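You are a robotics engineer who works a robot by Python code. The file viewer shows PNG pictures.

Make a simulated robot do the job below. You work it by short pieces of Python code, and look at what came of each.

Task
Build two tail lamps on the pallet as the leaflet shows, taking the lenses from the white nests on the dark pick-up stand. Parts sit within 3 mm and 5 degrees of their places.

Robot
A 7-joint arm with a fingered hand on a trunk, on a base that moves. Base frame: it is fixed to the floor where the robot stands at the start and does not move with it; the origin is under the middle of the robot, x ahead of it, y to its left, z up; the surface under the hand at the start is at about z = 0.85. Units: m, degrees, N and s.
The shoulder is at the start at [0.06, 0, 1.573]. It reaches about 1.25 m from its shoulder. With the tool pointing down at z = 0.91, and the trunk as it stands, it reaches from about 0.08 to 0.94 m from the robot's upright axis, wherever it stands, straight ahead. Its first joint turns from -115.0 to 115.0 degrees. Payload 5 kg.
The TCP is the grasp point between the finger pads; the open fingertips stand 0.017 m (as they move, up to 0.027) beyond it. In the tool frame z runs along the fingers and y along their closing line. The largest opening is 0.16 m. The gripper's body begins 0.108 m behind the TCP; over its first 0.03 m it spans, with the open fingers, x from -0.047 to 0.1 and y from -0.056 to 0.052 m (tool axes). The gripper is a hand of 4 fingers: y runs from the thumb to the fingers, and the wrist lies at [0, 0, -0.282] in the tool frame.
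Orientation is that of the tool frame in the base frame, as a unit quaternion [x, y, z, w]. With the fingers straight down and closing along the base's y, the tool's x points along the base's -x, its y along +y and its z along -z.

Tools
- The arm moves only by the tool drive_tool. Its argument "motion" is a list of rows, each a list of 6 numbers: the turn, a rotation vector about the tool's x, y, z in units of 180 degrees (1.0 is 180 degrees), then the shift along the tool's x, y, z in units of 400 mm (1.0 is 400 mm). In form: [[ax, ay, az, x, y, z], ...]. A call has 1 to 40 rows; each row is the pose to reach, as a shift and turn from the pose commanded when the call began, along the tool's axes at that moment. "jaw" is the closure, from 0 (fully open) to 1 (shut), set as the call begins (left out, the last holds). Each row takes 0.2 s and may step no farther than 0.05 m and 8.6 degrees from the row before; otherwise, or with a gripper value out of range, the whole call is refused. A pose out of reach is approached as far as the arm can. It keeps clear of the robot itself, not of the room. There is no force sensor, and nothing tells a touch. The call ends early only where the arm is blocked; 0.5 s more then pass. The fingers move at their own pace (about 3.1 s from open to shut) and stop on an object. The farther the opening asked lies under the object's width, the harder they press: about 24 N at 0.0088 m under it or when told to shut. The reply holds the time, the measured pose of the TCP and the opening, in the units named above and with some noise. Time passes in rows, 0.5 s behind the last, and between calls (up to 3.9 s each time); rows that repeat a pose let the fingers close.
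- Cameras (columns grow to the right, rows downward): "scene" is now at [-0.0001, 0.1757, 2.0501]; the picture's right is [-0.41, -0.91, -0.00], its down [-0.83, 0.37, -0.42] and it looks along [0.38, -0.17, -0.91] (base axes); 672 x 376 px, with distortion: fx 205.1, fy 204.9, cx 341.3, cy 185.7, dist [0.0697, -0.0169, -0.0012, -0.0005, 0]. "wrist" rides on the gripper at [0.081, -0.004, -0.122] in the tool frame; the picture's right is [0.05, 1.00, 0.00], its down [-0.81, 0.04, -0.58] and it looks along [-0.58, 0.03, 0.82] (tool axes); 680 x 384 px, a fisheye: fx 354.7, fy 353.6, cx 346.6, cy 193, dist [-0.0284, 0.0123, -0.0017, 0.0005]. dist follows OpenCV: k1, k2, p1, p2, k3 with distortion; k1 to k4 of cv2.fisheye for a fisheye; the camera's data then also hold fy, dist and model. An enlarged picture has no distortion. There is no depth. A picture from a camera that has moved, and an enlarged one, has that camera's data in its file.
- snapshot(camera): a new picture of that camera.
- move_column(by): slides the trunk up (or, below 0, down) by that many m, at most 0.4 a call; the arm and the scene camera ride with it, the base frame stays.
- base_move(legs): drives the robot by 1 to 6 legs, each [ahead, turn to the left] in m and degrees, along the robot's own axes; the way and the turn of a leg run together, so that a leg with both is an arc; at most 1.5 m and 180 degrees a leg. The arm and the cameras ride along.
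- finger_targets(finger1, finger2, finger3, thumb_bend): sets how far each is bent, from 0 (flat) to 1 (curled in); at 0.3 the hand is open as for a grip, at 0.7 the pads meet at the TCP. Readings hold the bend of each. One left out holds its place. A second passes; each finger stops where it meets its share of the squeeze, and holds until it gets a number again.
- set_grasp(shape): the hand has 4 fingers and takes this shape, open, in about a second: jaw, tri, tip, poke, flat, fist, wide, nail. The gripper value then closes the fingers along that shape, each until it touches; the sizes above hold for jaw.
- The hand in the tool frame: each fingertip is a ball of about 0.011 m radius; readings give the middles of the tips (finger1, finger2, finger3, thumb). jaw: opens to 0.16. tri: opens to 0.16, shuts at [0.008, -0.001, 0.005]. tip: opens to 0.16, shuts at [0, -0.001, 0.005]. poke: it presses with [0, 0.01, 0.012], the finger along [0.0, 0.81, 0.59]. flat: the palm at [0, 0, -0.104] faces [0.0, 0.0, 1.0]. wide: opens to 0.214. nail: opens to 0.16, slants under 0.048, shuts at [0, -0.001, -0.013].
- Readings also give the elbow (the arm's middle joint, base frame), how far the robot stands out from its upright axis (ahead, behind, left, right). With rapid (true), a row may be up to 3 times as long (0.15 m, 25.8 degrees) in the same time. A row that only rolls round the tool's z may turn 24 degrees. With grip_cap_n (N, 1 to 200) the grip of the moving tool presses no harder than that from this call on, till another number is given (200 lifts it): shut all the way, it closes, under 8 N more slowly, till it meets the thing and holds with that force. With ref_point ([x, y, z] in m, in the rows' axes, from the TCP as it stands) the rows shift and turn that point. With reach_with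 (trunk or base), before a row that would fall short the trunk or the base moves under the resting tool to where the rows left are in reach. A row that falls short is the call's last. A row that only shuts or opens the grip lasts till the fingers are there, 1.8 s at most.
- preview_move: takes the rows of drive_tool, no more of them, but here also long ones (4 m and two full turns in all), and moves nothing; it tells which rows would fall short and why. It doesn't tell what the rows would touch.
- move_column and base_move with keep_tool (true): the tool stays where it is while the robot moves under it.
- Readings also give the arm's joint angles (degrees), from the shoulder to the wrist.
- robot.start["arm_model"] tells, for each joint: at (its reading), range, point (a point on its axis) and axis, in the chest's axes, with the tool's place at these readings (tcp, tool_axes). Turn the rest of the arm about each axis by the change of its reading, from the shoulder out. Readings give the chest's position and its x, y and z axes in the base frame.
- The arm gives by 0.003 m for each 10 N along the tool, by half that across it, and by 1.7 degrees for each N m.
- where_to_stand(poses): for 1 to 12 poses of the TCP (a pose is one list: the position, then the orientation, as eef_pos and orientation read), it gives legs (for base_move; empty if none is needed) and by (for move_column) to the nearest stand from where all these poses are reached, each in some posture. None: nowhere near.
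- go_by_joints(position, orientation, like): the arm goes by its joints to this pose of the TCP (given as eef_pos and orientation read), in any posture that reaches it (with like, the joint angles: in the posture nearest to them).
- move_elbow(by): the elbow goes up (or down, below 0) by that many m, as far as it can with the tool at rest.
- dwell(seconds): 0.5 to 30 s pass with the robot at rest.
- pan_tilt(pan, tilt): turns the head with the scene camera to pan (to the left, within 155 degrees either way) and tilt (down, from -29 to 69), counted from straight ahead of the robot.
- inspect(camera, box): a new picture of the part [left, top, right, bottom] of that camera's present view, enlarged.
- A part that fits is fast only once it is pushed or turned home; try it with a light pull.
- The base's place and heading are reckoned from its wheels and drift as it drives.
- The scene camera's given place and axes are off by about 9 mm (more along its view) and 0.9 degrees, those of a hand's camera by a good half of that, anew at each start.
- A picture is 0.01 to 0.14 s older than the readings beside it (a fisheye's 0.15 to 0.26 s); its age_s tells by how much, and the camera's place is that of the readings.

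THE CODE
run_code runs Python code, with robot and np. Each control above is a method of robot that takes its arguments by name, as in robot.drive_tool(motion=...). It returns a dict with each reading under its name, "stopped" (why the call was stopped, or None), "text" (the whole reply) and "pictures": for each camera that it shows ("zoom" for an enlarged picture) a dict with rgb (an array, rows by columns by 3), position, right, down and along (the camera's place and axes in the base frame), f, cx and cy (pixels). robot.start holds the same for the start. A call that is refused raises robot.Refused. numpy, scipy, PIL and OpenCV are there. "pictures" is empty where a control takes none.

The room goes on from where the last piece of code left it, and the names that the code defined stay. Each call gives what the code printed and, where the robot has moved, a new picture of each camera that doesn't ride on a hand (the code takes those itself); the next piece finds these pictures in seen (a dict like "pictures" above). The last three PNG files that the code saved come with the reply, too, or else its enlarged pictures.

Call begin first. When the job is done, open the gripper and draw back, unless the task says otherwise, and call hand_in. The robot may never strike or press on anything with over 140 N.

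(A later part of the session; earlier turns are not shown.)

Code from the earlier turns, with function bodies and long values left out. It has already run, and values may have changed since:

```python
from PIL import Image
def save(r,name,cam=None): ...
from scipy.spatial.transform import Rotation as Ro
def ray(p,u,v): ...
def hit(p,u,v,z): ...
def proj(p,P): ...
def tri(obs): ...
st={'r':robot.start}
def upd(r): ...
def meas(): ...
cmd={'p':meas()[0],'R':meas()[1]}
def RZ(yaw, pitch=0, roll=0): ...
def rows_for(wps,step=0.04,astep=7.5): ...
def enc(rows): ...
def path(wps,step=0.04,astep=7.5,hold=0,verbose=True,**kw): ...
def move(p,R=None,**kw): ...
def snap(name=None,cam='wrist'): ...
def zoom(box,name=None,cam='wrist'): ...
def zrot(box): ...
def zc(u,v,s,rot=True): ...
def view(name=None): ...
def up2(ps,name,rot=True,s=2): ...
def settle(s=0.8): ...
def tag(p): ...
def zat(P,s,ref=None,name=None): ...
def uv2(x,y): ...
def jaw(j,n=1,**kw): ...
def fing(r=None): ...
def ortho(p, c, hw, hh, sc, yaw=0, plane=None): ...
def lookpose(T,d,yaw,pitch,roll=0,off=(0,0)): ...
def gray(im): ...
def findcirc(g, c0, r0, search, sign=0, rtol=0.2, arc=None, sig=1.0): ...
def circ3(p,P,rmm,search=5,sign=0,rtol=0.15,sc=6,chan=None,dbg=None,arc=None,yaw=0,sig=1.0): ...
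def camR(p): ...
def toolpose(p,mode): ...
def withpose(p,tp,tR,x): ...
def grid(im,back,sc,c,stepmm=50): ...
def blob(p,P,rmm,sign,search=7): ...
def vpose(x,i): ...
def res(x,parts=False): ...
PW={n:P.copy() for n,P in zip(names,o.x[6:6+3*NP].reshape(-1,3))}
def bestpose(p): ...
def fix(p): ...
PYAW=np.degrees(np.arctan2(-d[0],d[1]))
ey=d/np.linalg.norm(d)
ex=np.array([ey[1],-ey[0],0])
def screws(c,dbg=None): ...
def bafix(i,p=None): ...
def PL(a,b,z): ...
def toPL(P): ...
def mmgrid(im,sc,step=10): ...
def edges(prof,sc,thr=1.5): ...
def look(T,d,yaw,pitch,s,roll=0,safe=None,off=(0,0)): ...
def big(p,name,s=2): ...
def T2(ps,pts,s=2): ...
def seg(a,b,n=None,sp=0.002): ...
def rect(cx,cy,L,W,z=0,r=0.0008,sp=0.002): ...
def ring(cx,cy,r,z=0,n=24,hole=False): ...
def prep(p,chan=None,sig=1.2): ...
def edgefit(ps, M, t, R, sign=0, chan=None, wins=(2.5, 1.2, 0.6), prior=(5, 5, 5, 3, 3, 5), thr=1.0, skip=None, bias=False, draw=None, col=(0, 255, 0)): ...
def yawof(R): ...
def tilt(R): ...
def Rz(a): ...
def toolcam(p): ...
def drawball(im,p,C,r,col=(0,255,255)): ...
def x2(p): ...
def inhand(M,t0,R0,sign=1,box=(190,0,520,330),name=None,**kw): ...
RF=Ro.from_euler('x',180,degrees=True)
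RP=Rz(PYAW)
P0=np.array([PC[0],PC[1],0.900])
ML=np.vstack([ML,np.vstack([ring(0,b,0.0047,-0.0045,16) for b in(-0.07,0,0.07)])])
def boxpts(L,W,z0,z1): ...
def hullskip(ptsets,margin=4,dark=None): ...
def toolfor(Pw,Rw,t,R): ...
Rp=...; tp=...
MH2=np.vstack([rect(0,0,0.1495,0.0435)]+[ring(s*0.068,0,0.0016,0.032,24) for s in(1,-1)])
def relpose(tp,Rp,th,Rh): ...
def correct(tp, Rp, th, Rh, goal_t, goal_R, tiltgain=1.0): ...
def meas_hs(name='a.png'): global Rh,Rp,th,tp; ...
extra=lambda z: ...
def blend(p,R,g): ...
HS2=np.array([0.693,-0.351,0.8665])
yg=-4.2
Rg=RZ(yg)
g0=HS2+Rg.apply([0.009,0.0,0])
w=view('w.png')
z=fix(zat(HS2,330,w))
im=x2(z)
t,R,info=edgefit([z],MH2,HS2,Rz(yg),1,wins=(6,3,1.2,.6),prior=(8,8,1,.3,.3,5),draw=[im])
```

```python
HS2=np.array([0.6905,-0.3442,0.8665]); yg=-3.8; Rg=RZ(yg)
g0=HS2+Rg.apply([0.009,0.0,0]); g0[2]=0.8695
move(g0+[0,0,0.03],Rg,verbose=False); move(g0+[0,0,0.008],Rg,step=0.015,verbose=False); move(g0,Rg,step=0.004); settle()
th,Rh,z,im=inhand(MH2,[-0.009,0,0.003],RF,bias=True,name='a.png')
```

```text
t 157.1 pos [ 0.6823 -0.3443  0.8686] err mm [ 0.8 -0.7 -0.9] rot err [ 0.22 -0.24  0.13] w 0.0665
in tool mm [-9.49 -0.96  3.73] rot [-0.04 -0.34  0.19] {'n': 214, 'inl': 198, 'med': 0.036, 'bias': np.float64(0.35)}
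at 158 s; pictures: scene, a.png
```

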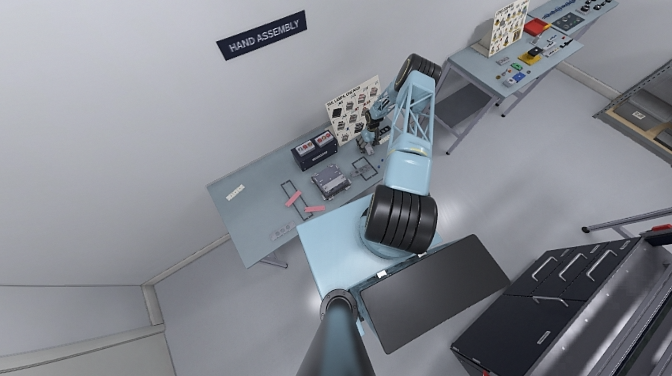

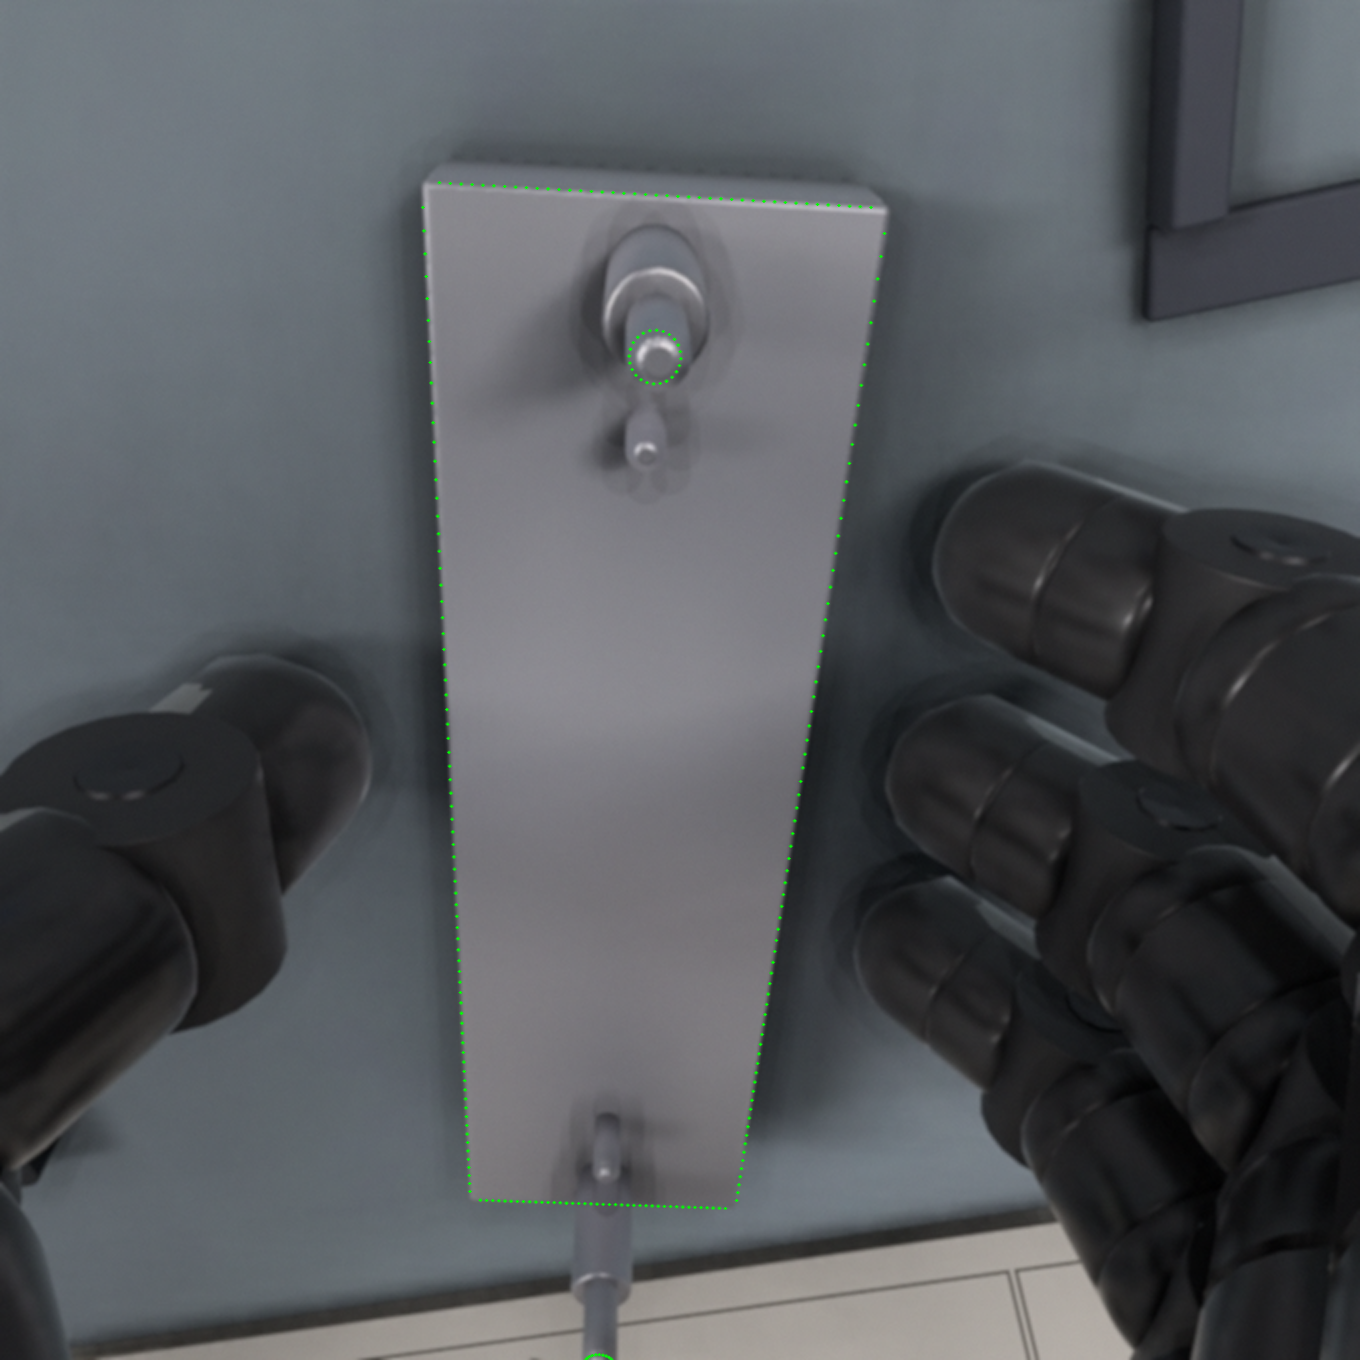

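```python
g0=g0+Rg.apply([0,-0.0008,0.0018]); move(g0,Rg); settle(0.5)
r=jaw(1.0,2,grip_cap_n=18); settle(1.0); fing()
move(g0+[0,0,0.01],Rg,step=0.004,verbose=False); move(g0+[0,0,0.04],Rg,step=0.015,verbose=False); settle()
th,Rh,z,im=inhand(MH2,[-0.0092,0,0.0016],RF,bias=True)
p,Rt=toolfor(PL(44,0,0.9118),Rz(PYAW+90),th,Rh); print(p,np.degrees((Rt*RZ(PYAW-90).inv()).as_rotvec()))
path([(g0+[0,0,0.11],None),([0.6,-0.2,0.98],RZ(-50)),(p+[0,0,0.06],Rt)],step=0.03); move(p+[0,0,0.011],Rt,step=0.01); settle(); print(st['r']['joint angles'])
def w2t(z,P): return z['tR'].inv().apply(np.array(P)-z['tp'])
extra=lambda z:[w2t(z,Rz(PYAW+90).apply(boxpts(.15,.044,0,-.016))+PL(-43.6,0,0.9118))]+[w2t(z,boxpts(.01,.01,0,.032)+PL(-43.6,s*68,0.9118)) for s in(1,-1)]
z=meas_hs()
```

```text
t 158.2 pos [ 0.6835 -0.3437  0.868 ] err mm [2.  0.7 0.3] rot err [ 0.34 -0.24  0.13] w 0.0665
160.6 jaw w 0.0405 bend [0.61, 0.61, 0.61, 0.59] tips [[30.4, 29.3, 6.5], [0.0, 29.0, 6.2], [-29.9, 29.2, 6.6], [0.4, -33.0, 3.5]]
in tool mm [-8.26 -1.27  0.23] rot [ 1.24 -0.09 -0.29] {'n': 194, 'inl': 165, 'med': 0.057, 'bias': np.float64(-0.21)}
[0.5876 0.0098 0.9121] [ 0.3138 -1.2035 -0.2904]
t 167.9 pos [0.5879 0.0121 0.9734] err mm [0.3 2.3 1.3] rot err [0.2  0.03 0.31] w 0.0393
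t 170.0 pos [0.5876 0.0113 0.9241] err mm [-0.   1.5  1. ] rot err [ 0.13 -0.06 -0.1 ] w 0.0393
[0.0, 74.0, 0.9, 107.6, 5.6, -2.9, -15.5]
in tool mm [-8.56 -1.51  1.47] rot [ 0.32  0.6  -0.28] {'n': 232, 'inl': 206, 'med': 0.06, 'bias': np.float64(-0.08)}
{'n': 113, 'inl': 88, 'med': 0.072, 'bias': np.float64(0.0)}
part in pallet frame [43.87 -0.02 22.26] [ 0.66 -1.27 -0.09] bottom centre [44.22  0.16  6.27]
at 171 s; pictures: scene, a.png
```

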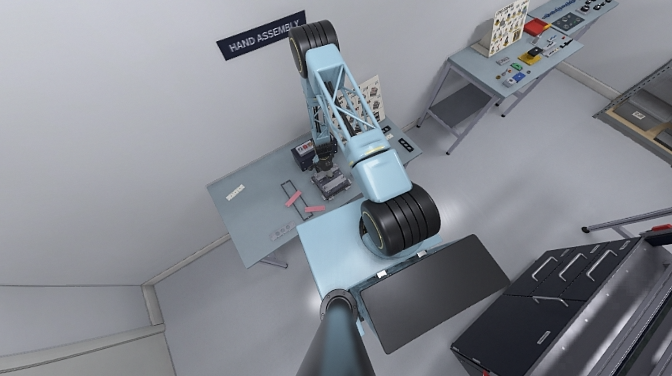

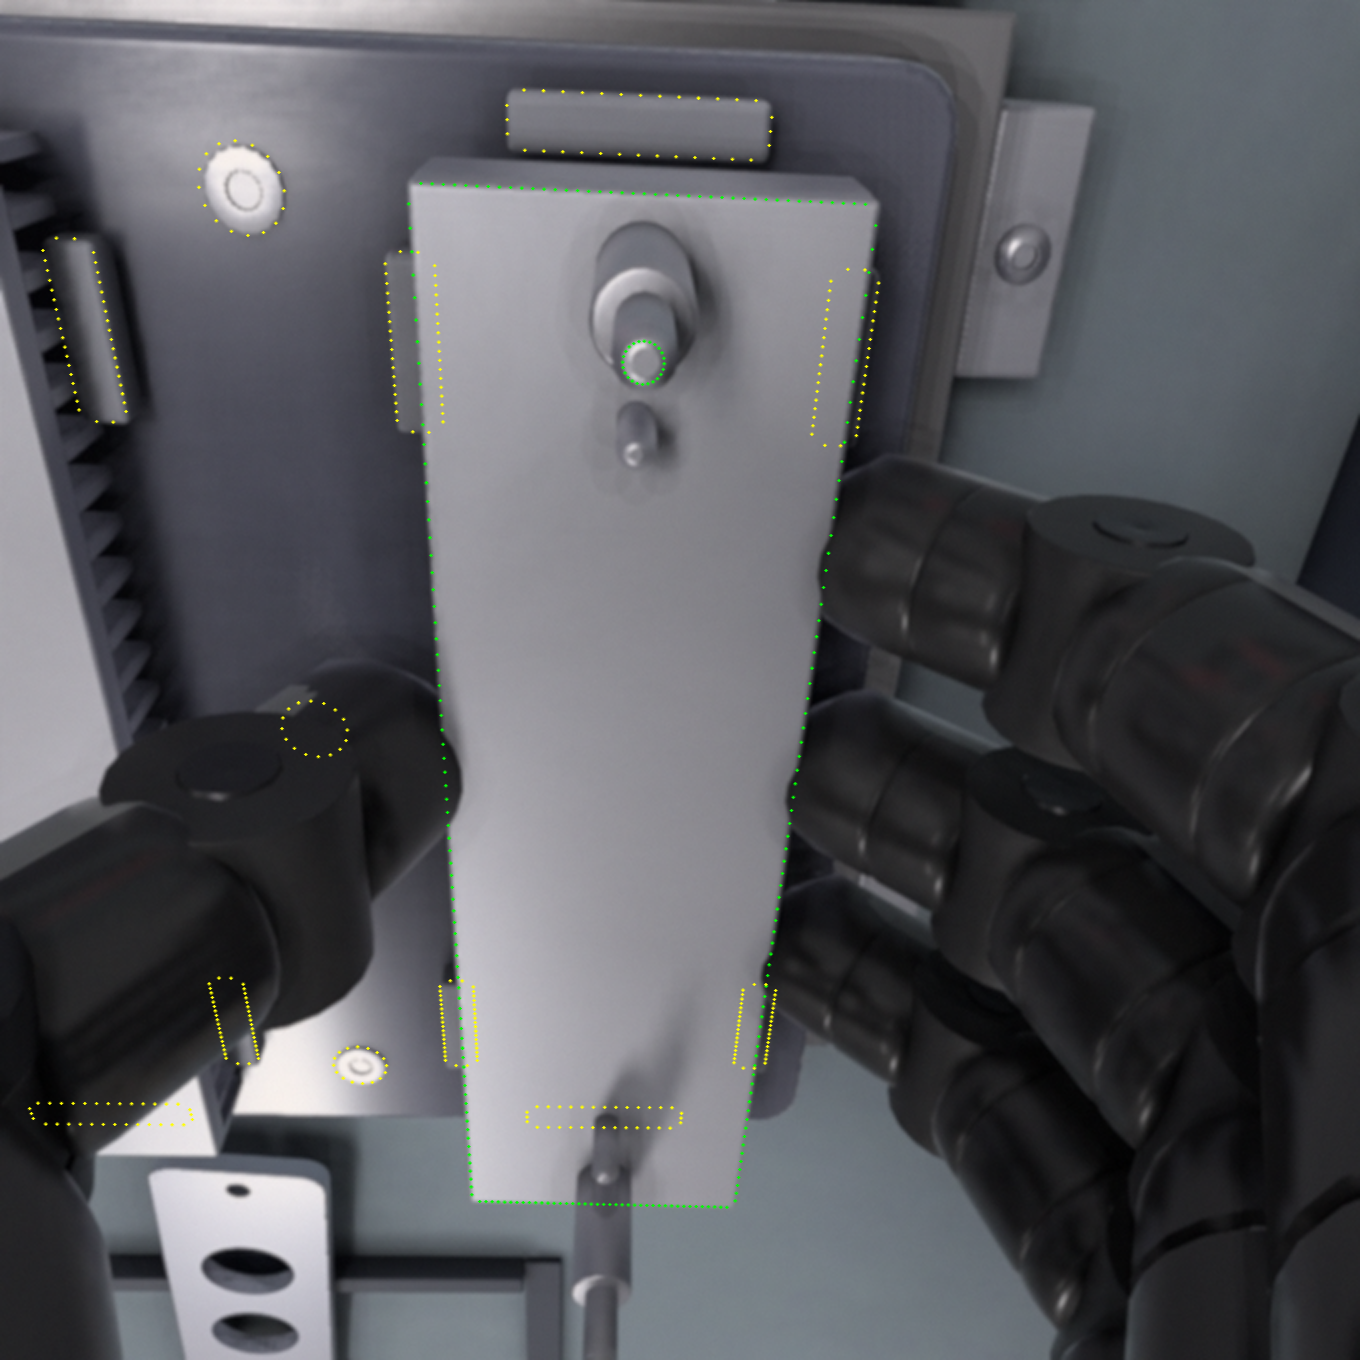

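```python
GR=Ro.from_euler('x',0.25,degrees=True)*Rz(90)
p,Rt=correct(tp,Rp,th,Rh,[0.044,0,0.0185],GR,1.0); move(p,Rt,step=0.003); settle()
z=meas_hs()
for it in range(3):
    t,R=relpose(tp,Rp,th,Rh); b=(t+R.apply([0,0,-.016]))*1000; ya=np.degrees((R*Rz(-90)).as_rotvec())[2]
    if abs(b[0]-44)+abs(ya)*0.96<0.45 and abs(b[1])<0.35: print('aligned'); break
    p,Rt=correct(tp,Rp,th,Rh,[0.044,0,0.0178],GR,0.7); p,Rt=blend(p,Rt,0.6)
    path([(p+[0,0,0.003],Rt),(p,Rt)],step=0.003,verbose=False); settle(); z=meas_hs()
```

```text
t 171.4 pos [0.5891 0.0119 0.9206] err mm [1.3 2.  1.4] rot err [ 0.19 -0.3  -0.2 ] w 0.0393
in tool mm [-8.61 -1.51  1.57] rot [ 0.36  0.59 -0.28] {'n': 231, 'inl': 203, 'med': 0.065, 'bias': np.float64(-0.04)}
{'n': 101, 'inl': 85, 'med': 0.032, 'bias': np.float64(-0.0)}
part in pallet frame [44.35 -0.07 18.34] [ 0.71 -0.27 -0.15] bottom centre [44.43  0.13  2.34]
in tool mm [-8.65 -1.5   1.64] rot [ 0.4   0.58 -0.28] {'n': 230, 'inl': 199, 'med': 0.064, 'bias': np.float64(-0.02)}
{'n': 124, 'inl': 109, 'med': 0.035, 'bias': np.float64(-0.0)}
part in pallet frame [44.52 -0.23 17.67] [0.29 0.13 0.33] bottom centre [44.48 -0.15  1.67]
in tool mm [-8.63 -1.5   1.59] rot [ 0.38  0.59 -0.28] {'n': 230, 'inl': 200, 'med': 0.065, 'bias': np.float64(-0.03)}
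{'n': 125, 'inl': 109, 'med': 0.061, 'bias': np.float64(0.0)}
part in pallet frame [44.17 -0.57 17.84] [ 0.32  0.23 -0.18] bottom centre [44.11 -0.48  1.84]
in tool mm [-8.64 -1.5   1.61] rot [ 0.37  0.59 -0.27] {'n': 232, 'inl': 202, 'med': 0.067, 'bias': np.float64(-0.03)}
{'n': 123, 'inl': 106, 'med': 0.029, 'bias': np.float64(-0.0)}
part in pallet frame [43.74  0.4  18.07] [ 0.35  0.14 -0.18] bottom centre [43.7   0.49  2.07]
at 177 s; pictures: scene, a.png
```

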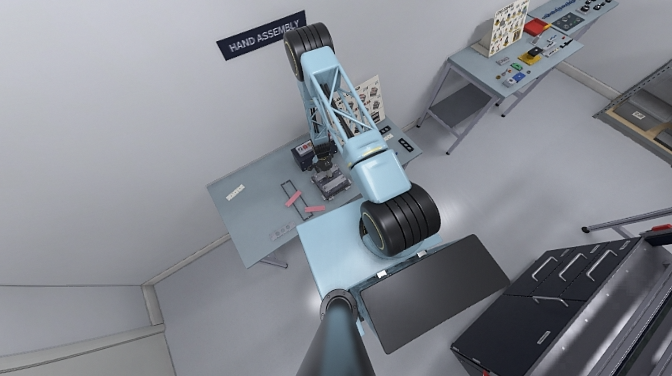

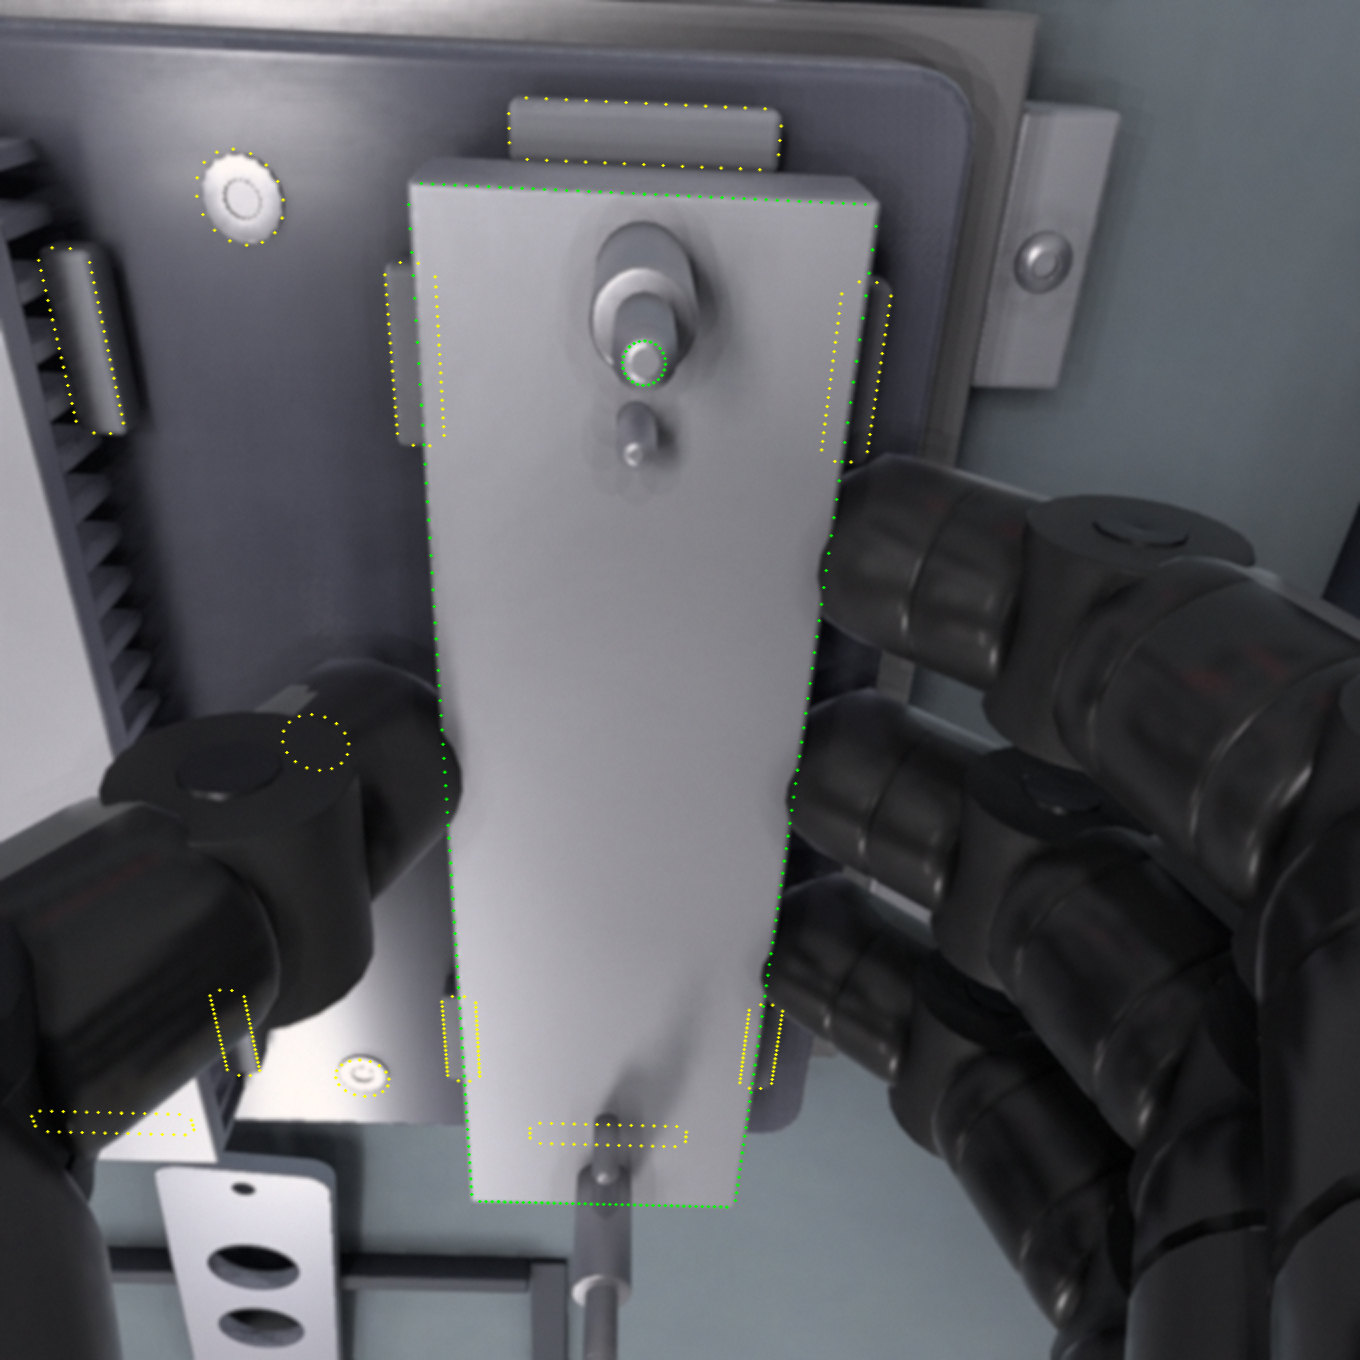

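```python
move(cmd['p']-ey*0.0002+ex*0.0001+[0,0,-0.0045],step=0.002); settle()
z=meas_hs()
t,R=relpose(tp,Rp,th,Rh)
if t[2]<0.0145 and abs(np.degrees((R*Rz(-90)).as_rotvec())[:2]).max()<0.8:
    move(cmd['p']+[0,0,0.0118-t[2]-0.0008],step=0.002); settle(); z=meas_hs()
```

```text
t 178.0 pos [0.5874 0.0111 0.9151] err mm [0.2 1.  0.7] rot err [ 0.16 -0.   -0.2 ] w 0.0393
in tool mm [-8.67 -1.51  1.69] rot [ 0.42  0.61 -0.3 ] {'n': 231, 'inl': 204, 'med': 0.066, 'bias': np.float64(-0.01)}
{'n': 139, 'inl': 121, 'med': 0.029, 'bias': np.float64(-0.0)}
part in pallet frame [44.04  0.12 13.6 ] [ 0.33 -0.09 -0.13] bottom centre [44.06  0.21 -2.4 ]
t 179.6 pos [0.5884 0.0105 0.9132] err mm [1.2 0.4 1.4] rot err [ 0.24 -0.08 -0.2 ] w 0.0397
in tool mm [-8.65 -1.48  1.56] rot [ 0.17  0.6  -0.44] {'n': 231, 'inl': 203, 'med': 0.06, 'bias': np.float64(-0.03)}
{'n': 130, 'inl': 111, 'med': 0.036, 'bias': np.float64(-0.0)}
part in pallet frame [43.53 -0.44 12.15] [ 0.33 -0.48  0.  ] bottom centre [43.67 -0.34 -3.85]
at 180 s; pictures: scene, a.png
```

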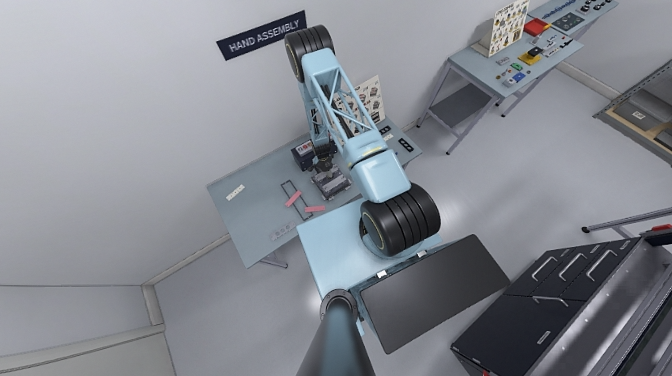

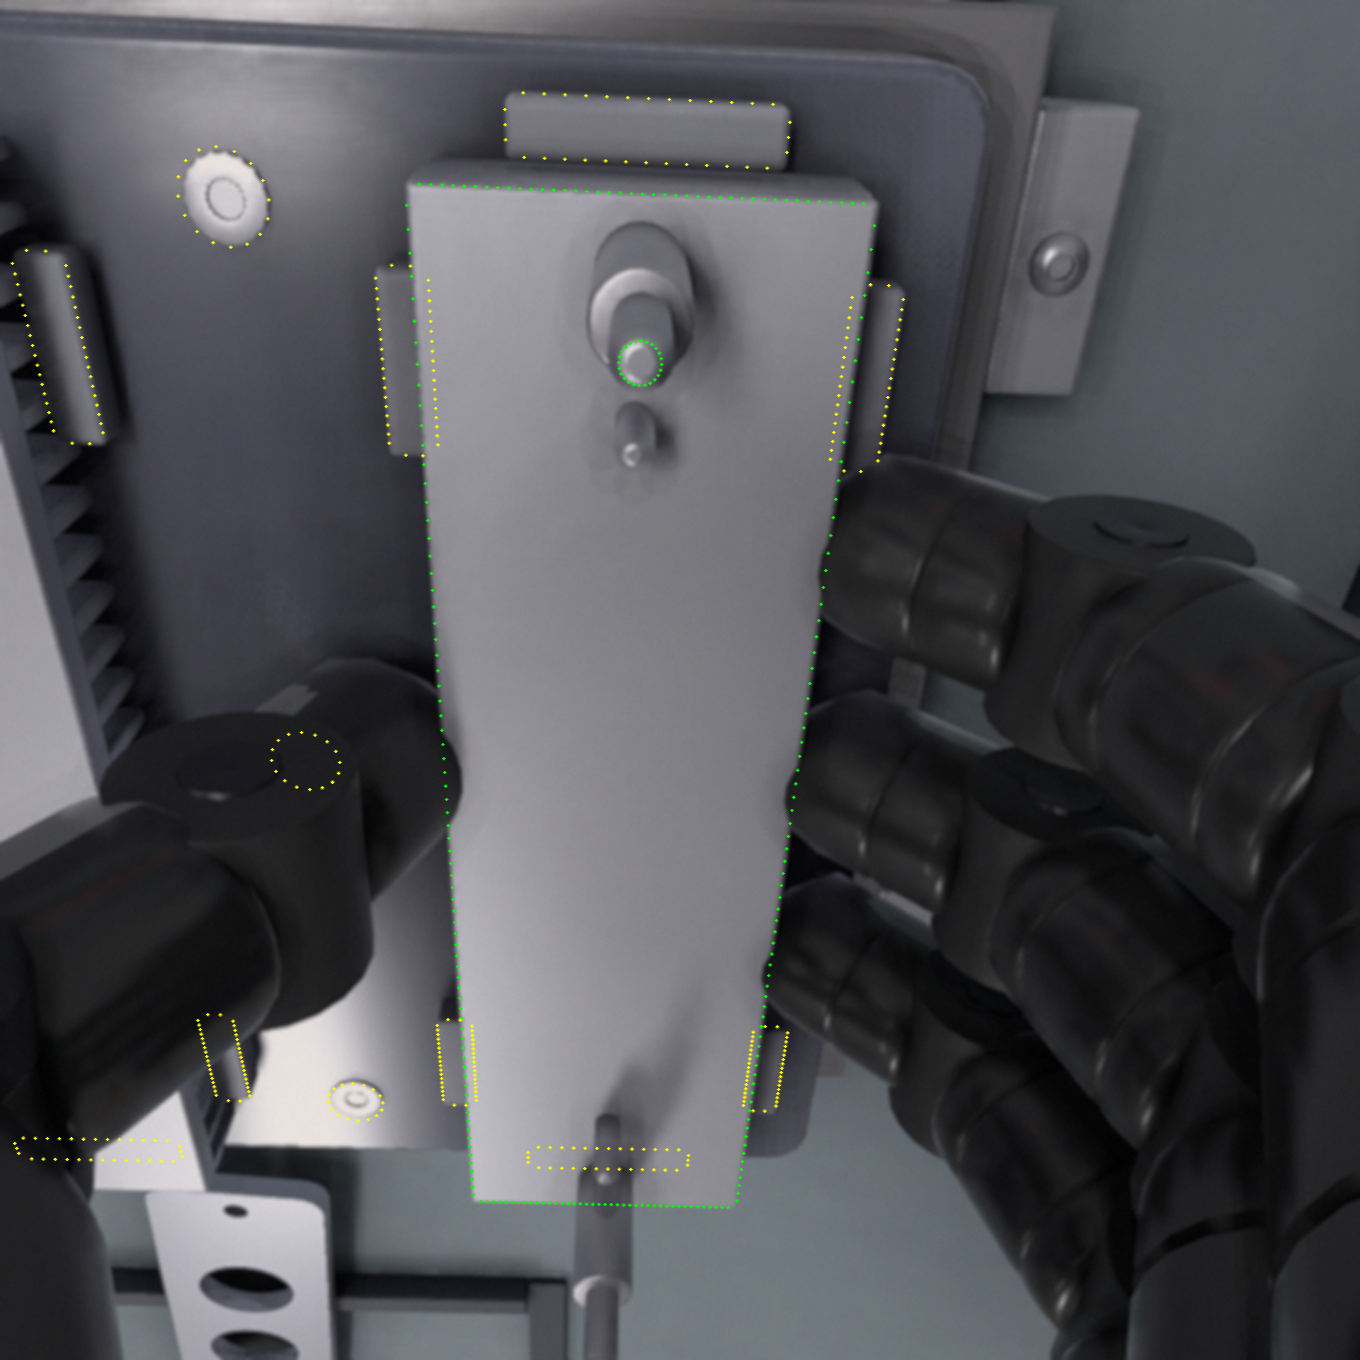

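```python
jaw(0.64,2); settle(0.6)
move(cmd['p']+[0,0,0.02],step=0.008,verbose=False); move(cmd['p']+[0,0,0.07],verbose=False); jaw(0.0,2)
Tp=PL(0,0,0.91)
def locate(z,M=None,skip=None,draw=None,prior=(3,3,2,.3,.3,.5)):
    # re-pose picture z so that the pallet model sits at its nominal place
    t,R,info=edgefit([z],ML if M is None else M,P0,RP,1,skip=skip,draw=draw,col=(255,255,0),prior=prior)
    Rc=RP*R.inv(); q=dict(z); q['position']=Rc.apply(z['position']-t)+P0
    for k in('right','down','along'): q[k]=Rc.apply(z[k])
    q['tp']=Rc.apply(z['tp']-t)+P0; q['tR']=Rc*z['tR']; q['info']=info; q['shift']=(t-P0)*1000
    return q
hsbox=[Rz(PYAW+90).apply(boxpts(.15,.044,0,-.016))+PL(a,0,0.9118) for a in(-43.6,43.6)]
pv=[look(Tp,0.27,PYAW-90,-25,280),look(Tp,0.27,PYAW,-10,280),look(Tp,0.28,PYAW,-35,280),look(Tp,0.27,PYAW+90,-20,280)]
for i,z in enumerate(pv):
    im=x2(z); q=locate(z,skip=hullskip(hsbox,2),draw=[im]); pv[i]=q; print(q['info'],q['shift'])
    for a in(-43.6,43.6):
        t,R,info=edgefit([q],MH2,PL(a,0,0.9118),Rz(PYAW+90),1,bias=True,draw=[im],prior=(2,2,1,.3,.3,1)); print('  ',toPL(t),yawof(R)-90-PYAW,tilt(R),info)
    if i in(1,3): Image.fromarray(im).save('ab'[i//2]+'.png')
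```

```text
{'n': 228, 'inl': 174, 'med': 0.073, 'bias': np.float64(-0.0)} [-0.346  -0.4638  0.0462]
   [-43.4742  -0.3816   0.9112] 0.10473236517349171 [ 0.5582 -0.4389] {'n': 260, 'inl': 191, 'med': 0.088, 'bias': np.float64(0.14)}
   [43.4626 -0.5366  0.9116] 0.11598648277366586 [ 0.5731 -0.39  ] {'n': 273, 'inl': 220, 'med': 0.088, 'bias': np.float64(0.17)}
{'n': 194, 'inl': 163, 'med': 0.059, 'bias': np.float64(-0.0)} [ 0.259  -0.0775  0.3485]
   [-43.3131  -0.3395   0.9107] 0.25927520161326534 [0.7265 0.0973] {'n': 247, 'inl': 218, 'med': 0.067, 'bias': np.float64(0.26)}
   [43.0538 -0.3624  0.9121] 0.1383453940594297 [ 0.2081 -0.4217] {'n': 239, 'inl': 215, 'med': 0.051, 'bias': np.float64(-0.06)}
{'n': 246, 'inl': 183, 'med': 0.085, 'bias': np.float64(0.0)} [ 0.0293  0.6053 -0.253 ]
   [-43.2582  -0.0288   0.9121] 0.12270557746899335 [-0.4127 -0.1519] {'n': 262, 'inl': 209, 'med': 0.064, 'bias': np.float64(-0.1)}
   [43.6684 -0.5692  0.9109] 0.1478918751822551 [ 0.7774 -0.2902] {'n': 256, 'inl': 226, 'med': 0.064, 'bias': np.float64(0.24)}
{'n': 200, 'inl': 150, 'med': 0.062, 'bias': np.float64(-0.0)} [-0.3622  0.14   -1.5109]
   [-42.8256  -0.3065   0.9143] 0.1806804146738461 [-0.4839  0.2493] {'n': 255, 'inl': 175, 'med': 0.084, 'bias': np.float64(-0.23)}
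   [43.6551 -0.2113  0.9122] -0.030961011003666883 [-0.3552  0.1703] {'n': 266, 'inl': 227, 'med': 0.06, 'bias': np.float64(0.13)}
at 201 s; pictures: scene, a.png, b.png
```

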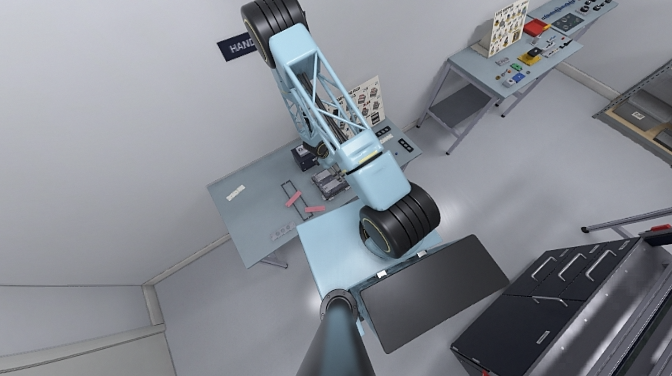

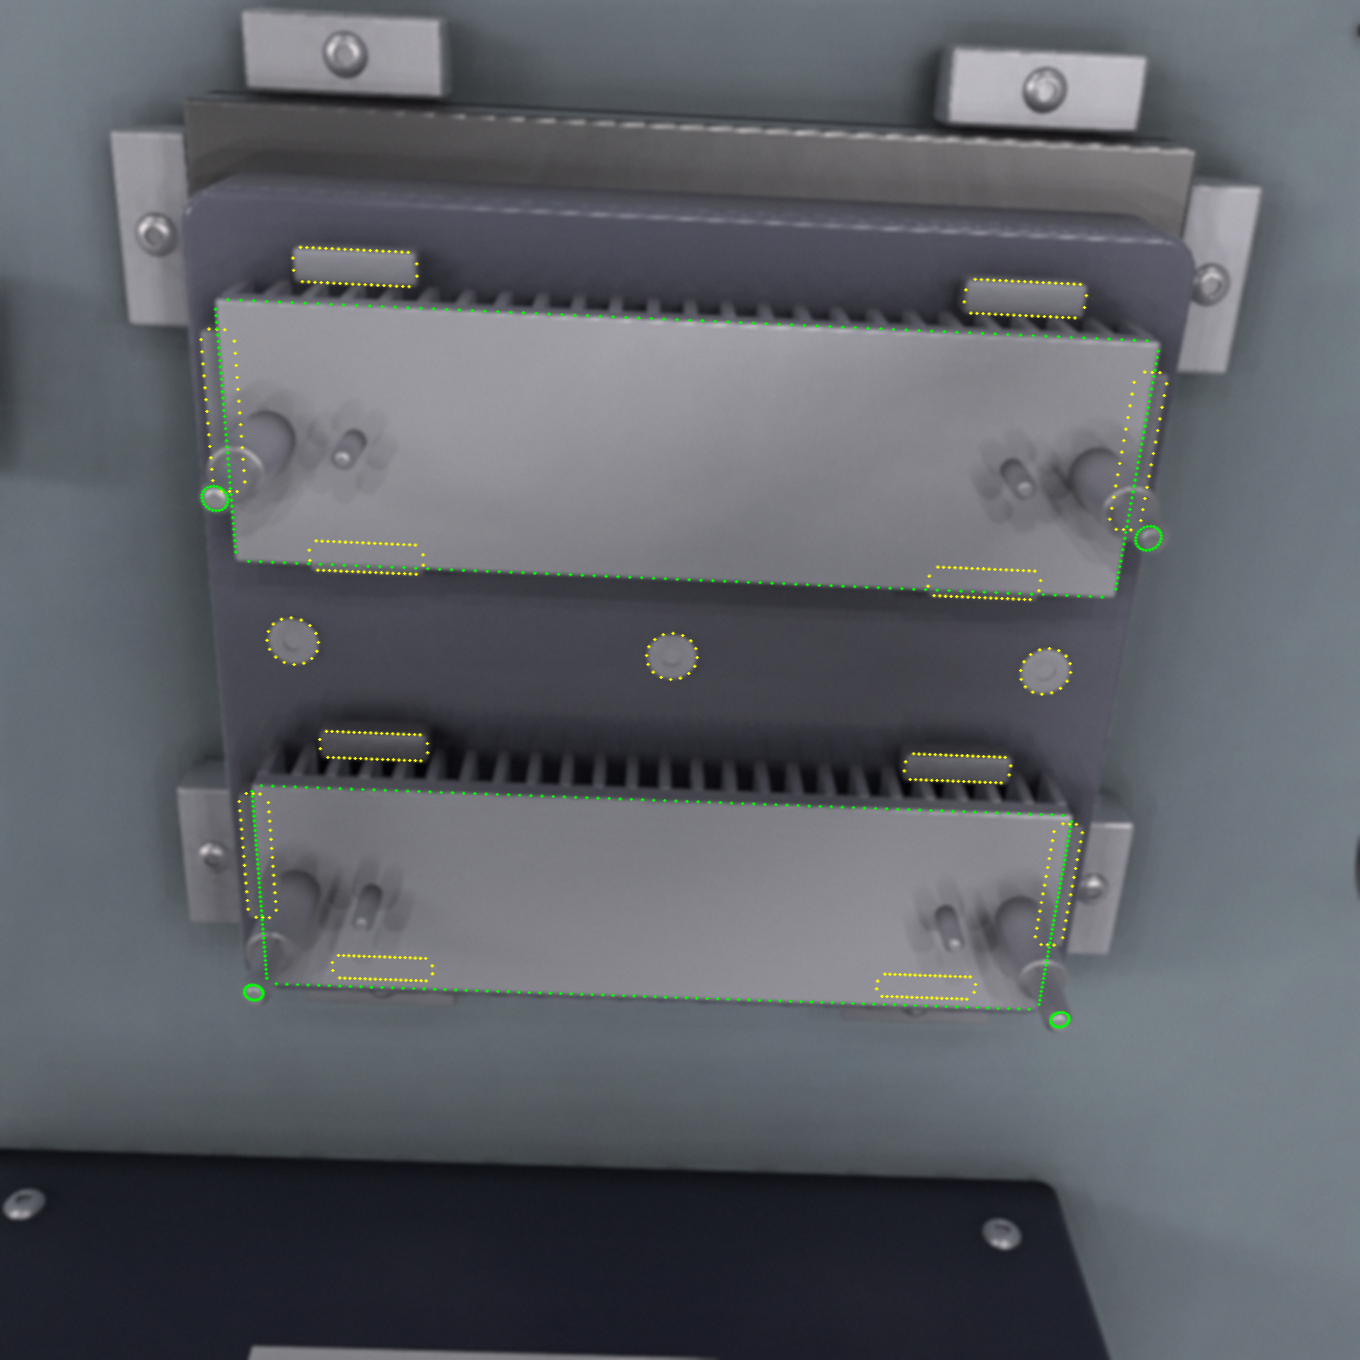

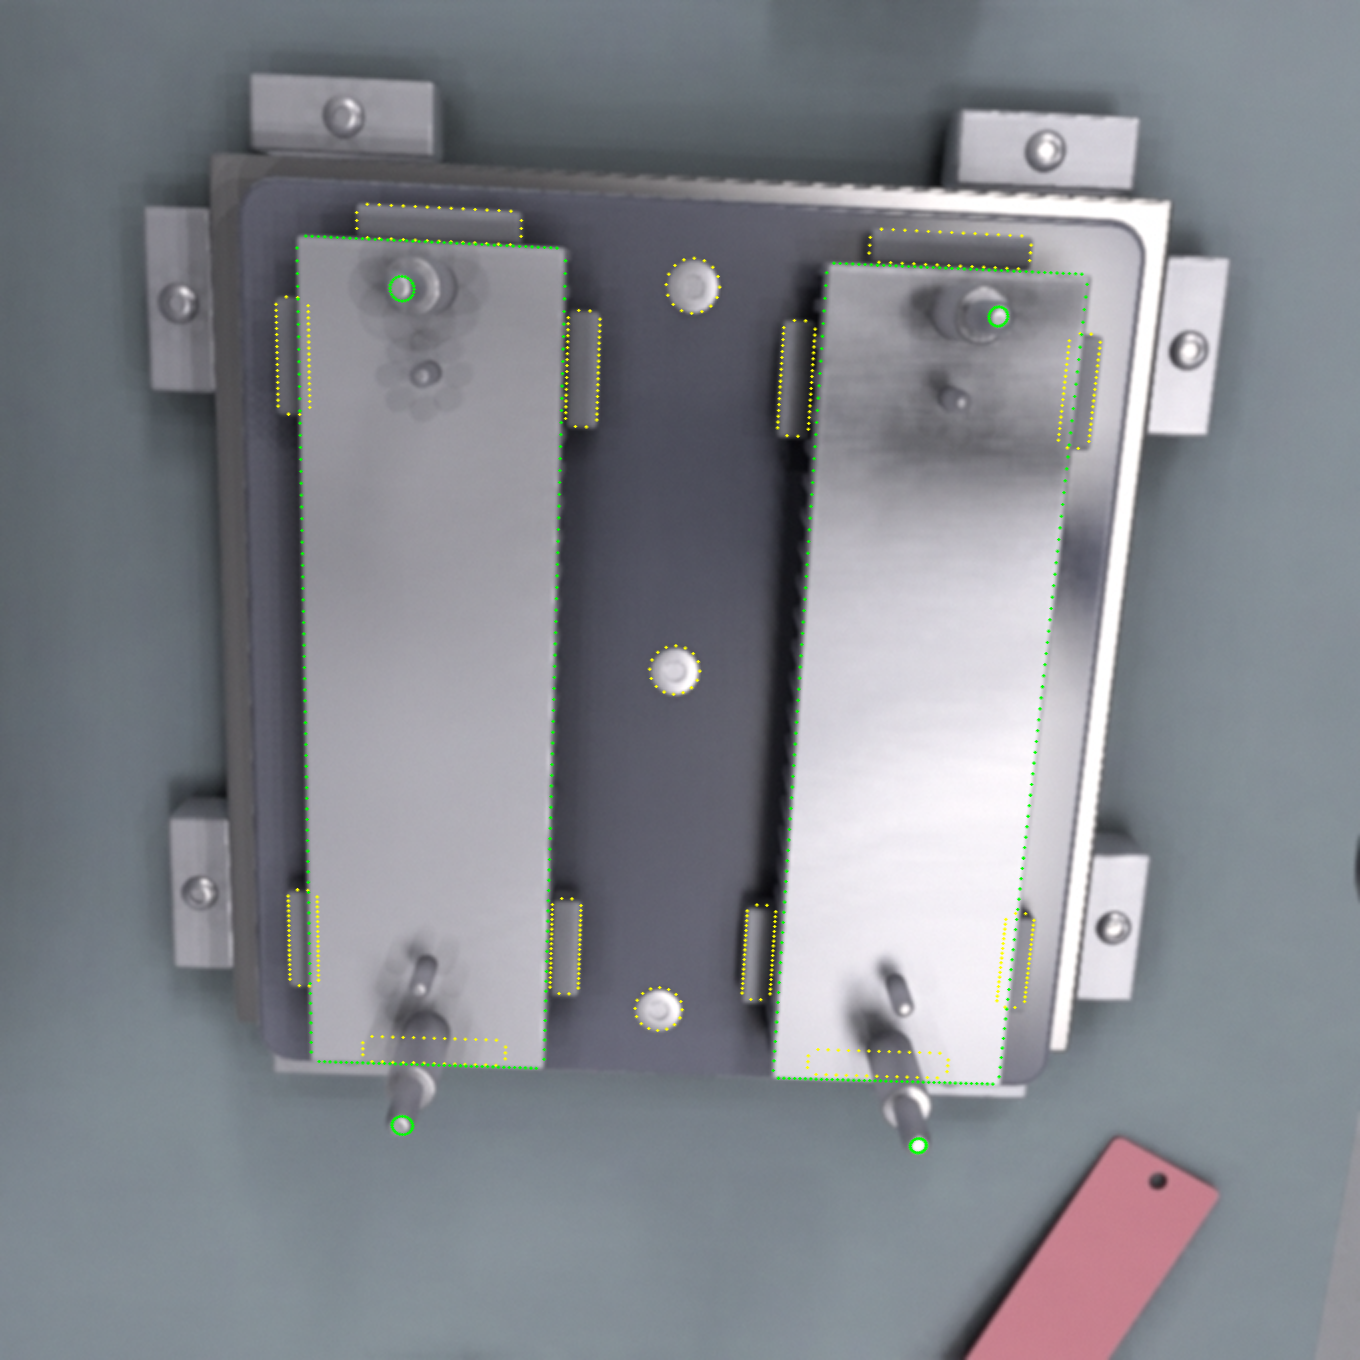

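```python
LA={'near':(-43.5,-0.3),'far':(43.55,-0.45)}; LYAW=PYAW+0.12; ZH=0.9116
PA=(PW['p0']+PW['p1'])/2; PB=(PW['p2']+PW['p3'])/2
d=PW['p0']-PW['p1']; yA=np.degrees(np.arctan2(d[1],d[0])); d=PW['p2']-PW['p3']; yB=np.degrees(np.arctan2(d[1],d[0])); print(PA,yA,PB,yB)
move(cmd['p']+[0,0,0.03],verbose=False)
pa=[look(PA,0.24,yA-90,20,220),look(PA,0.23,yA-90,-30,240),look(PA,0.23,yA,-10,240)]
pb=[look(PB,0.23,yB,-10,240),look(PB,0.23,yB-90,-30,240),look(PB,0.25,yB-90,15,220)]
Image.fromarray(np.vstack([x2(pa[0])[340:1020],x2(pa[1])[340:1020]])).save('a.png')
Image.fromarray(np.vstack([x2(pb[2])[340:1020],x2(pb[1])[340:1020]])).save('b.png')
print(st['r']['joint angles'])
```

```text
[0.5314 0.2469 0.8598] 118.05133629767981 [0.4163 0.152  0.8574] 72.71019084405938
[20.5, 103.7, 39.3, 134.7, -146.5, 81.1, 60.0]
at 223 s; pictures: scene, a.png, b.png
```

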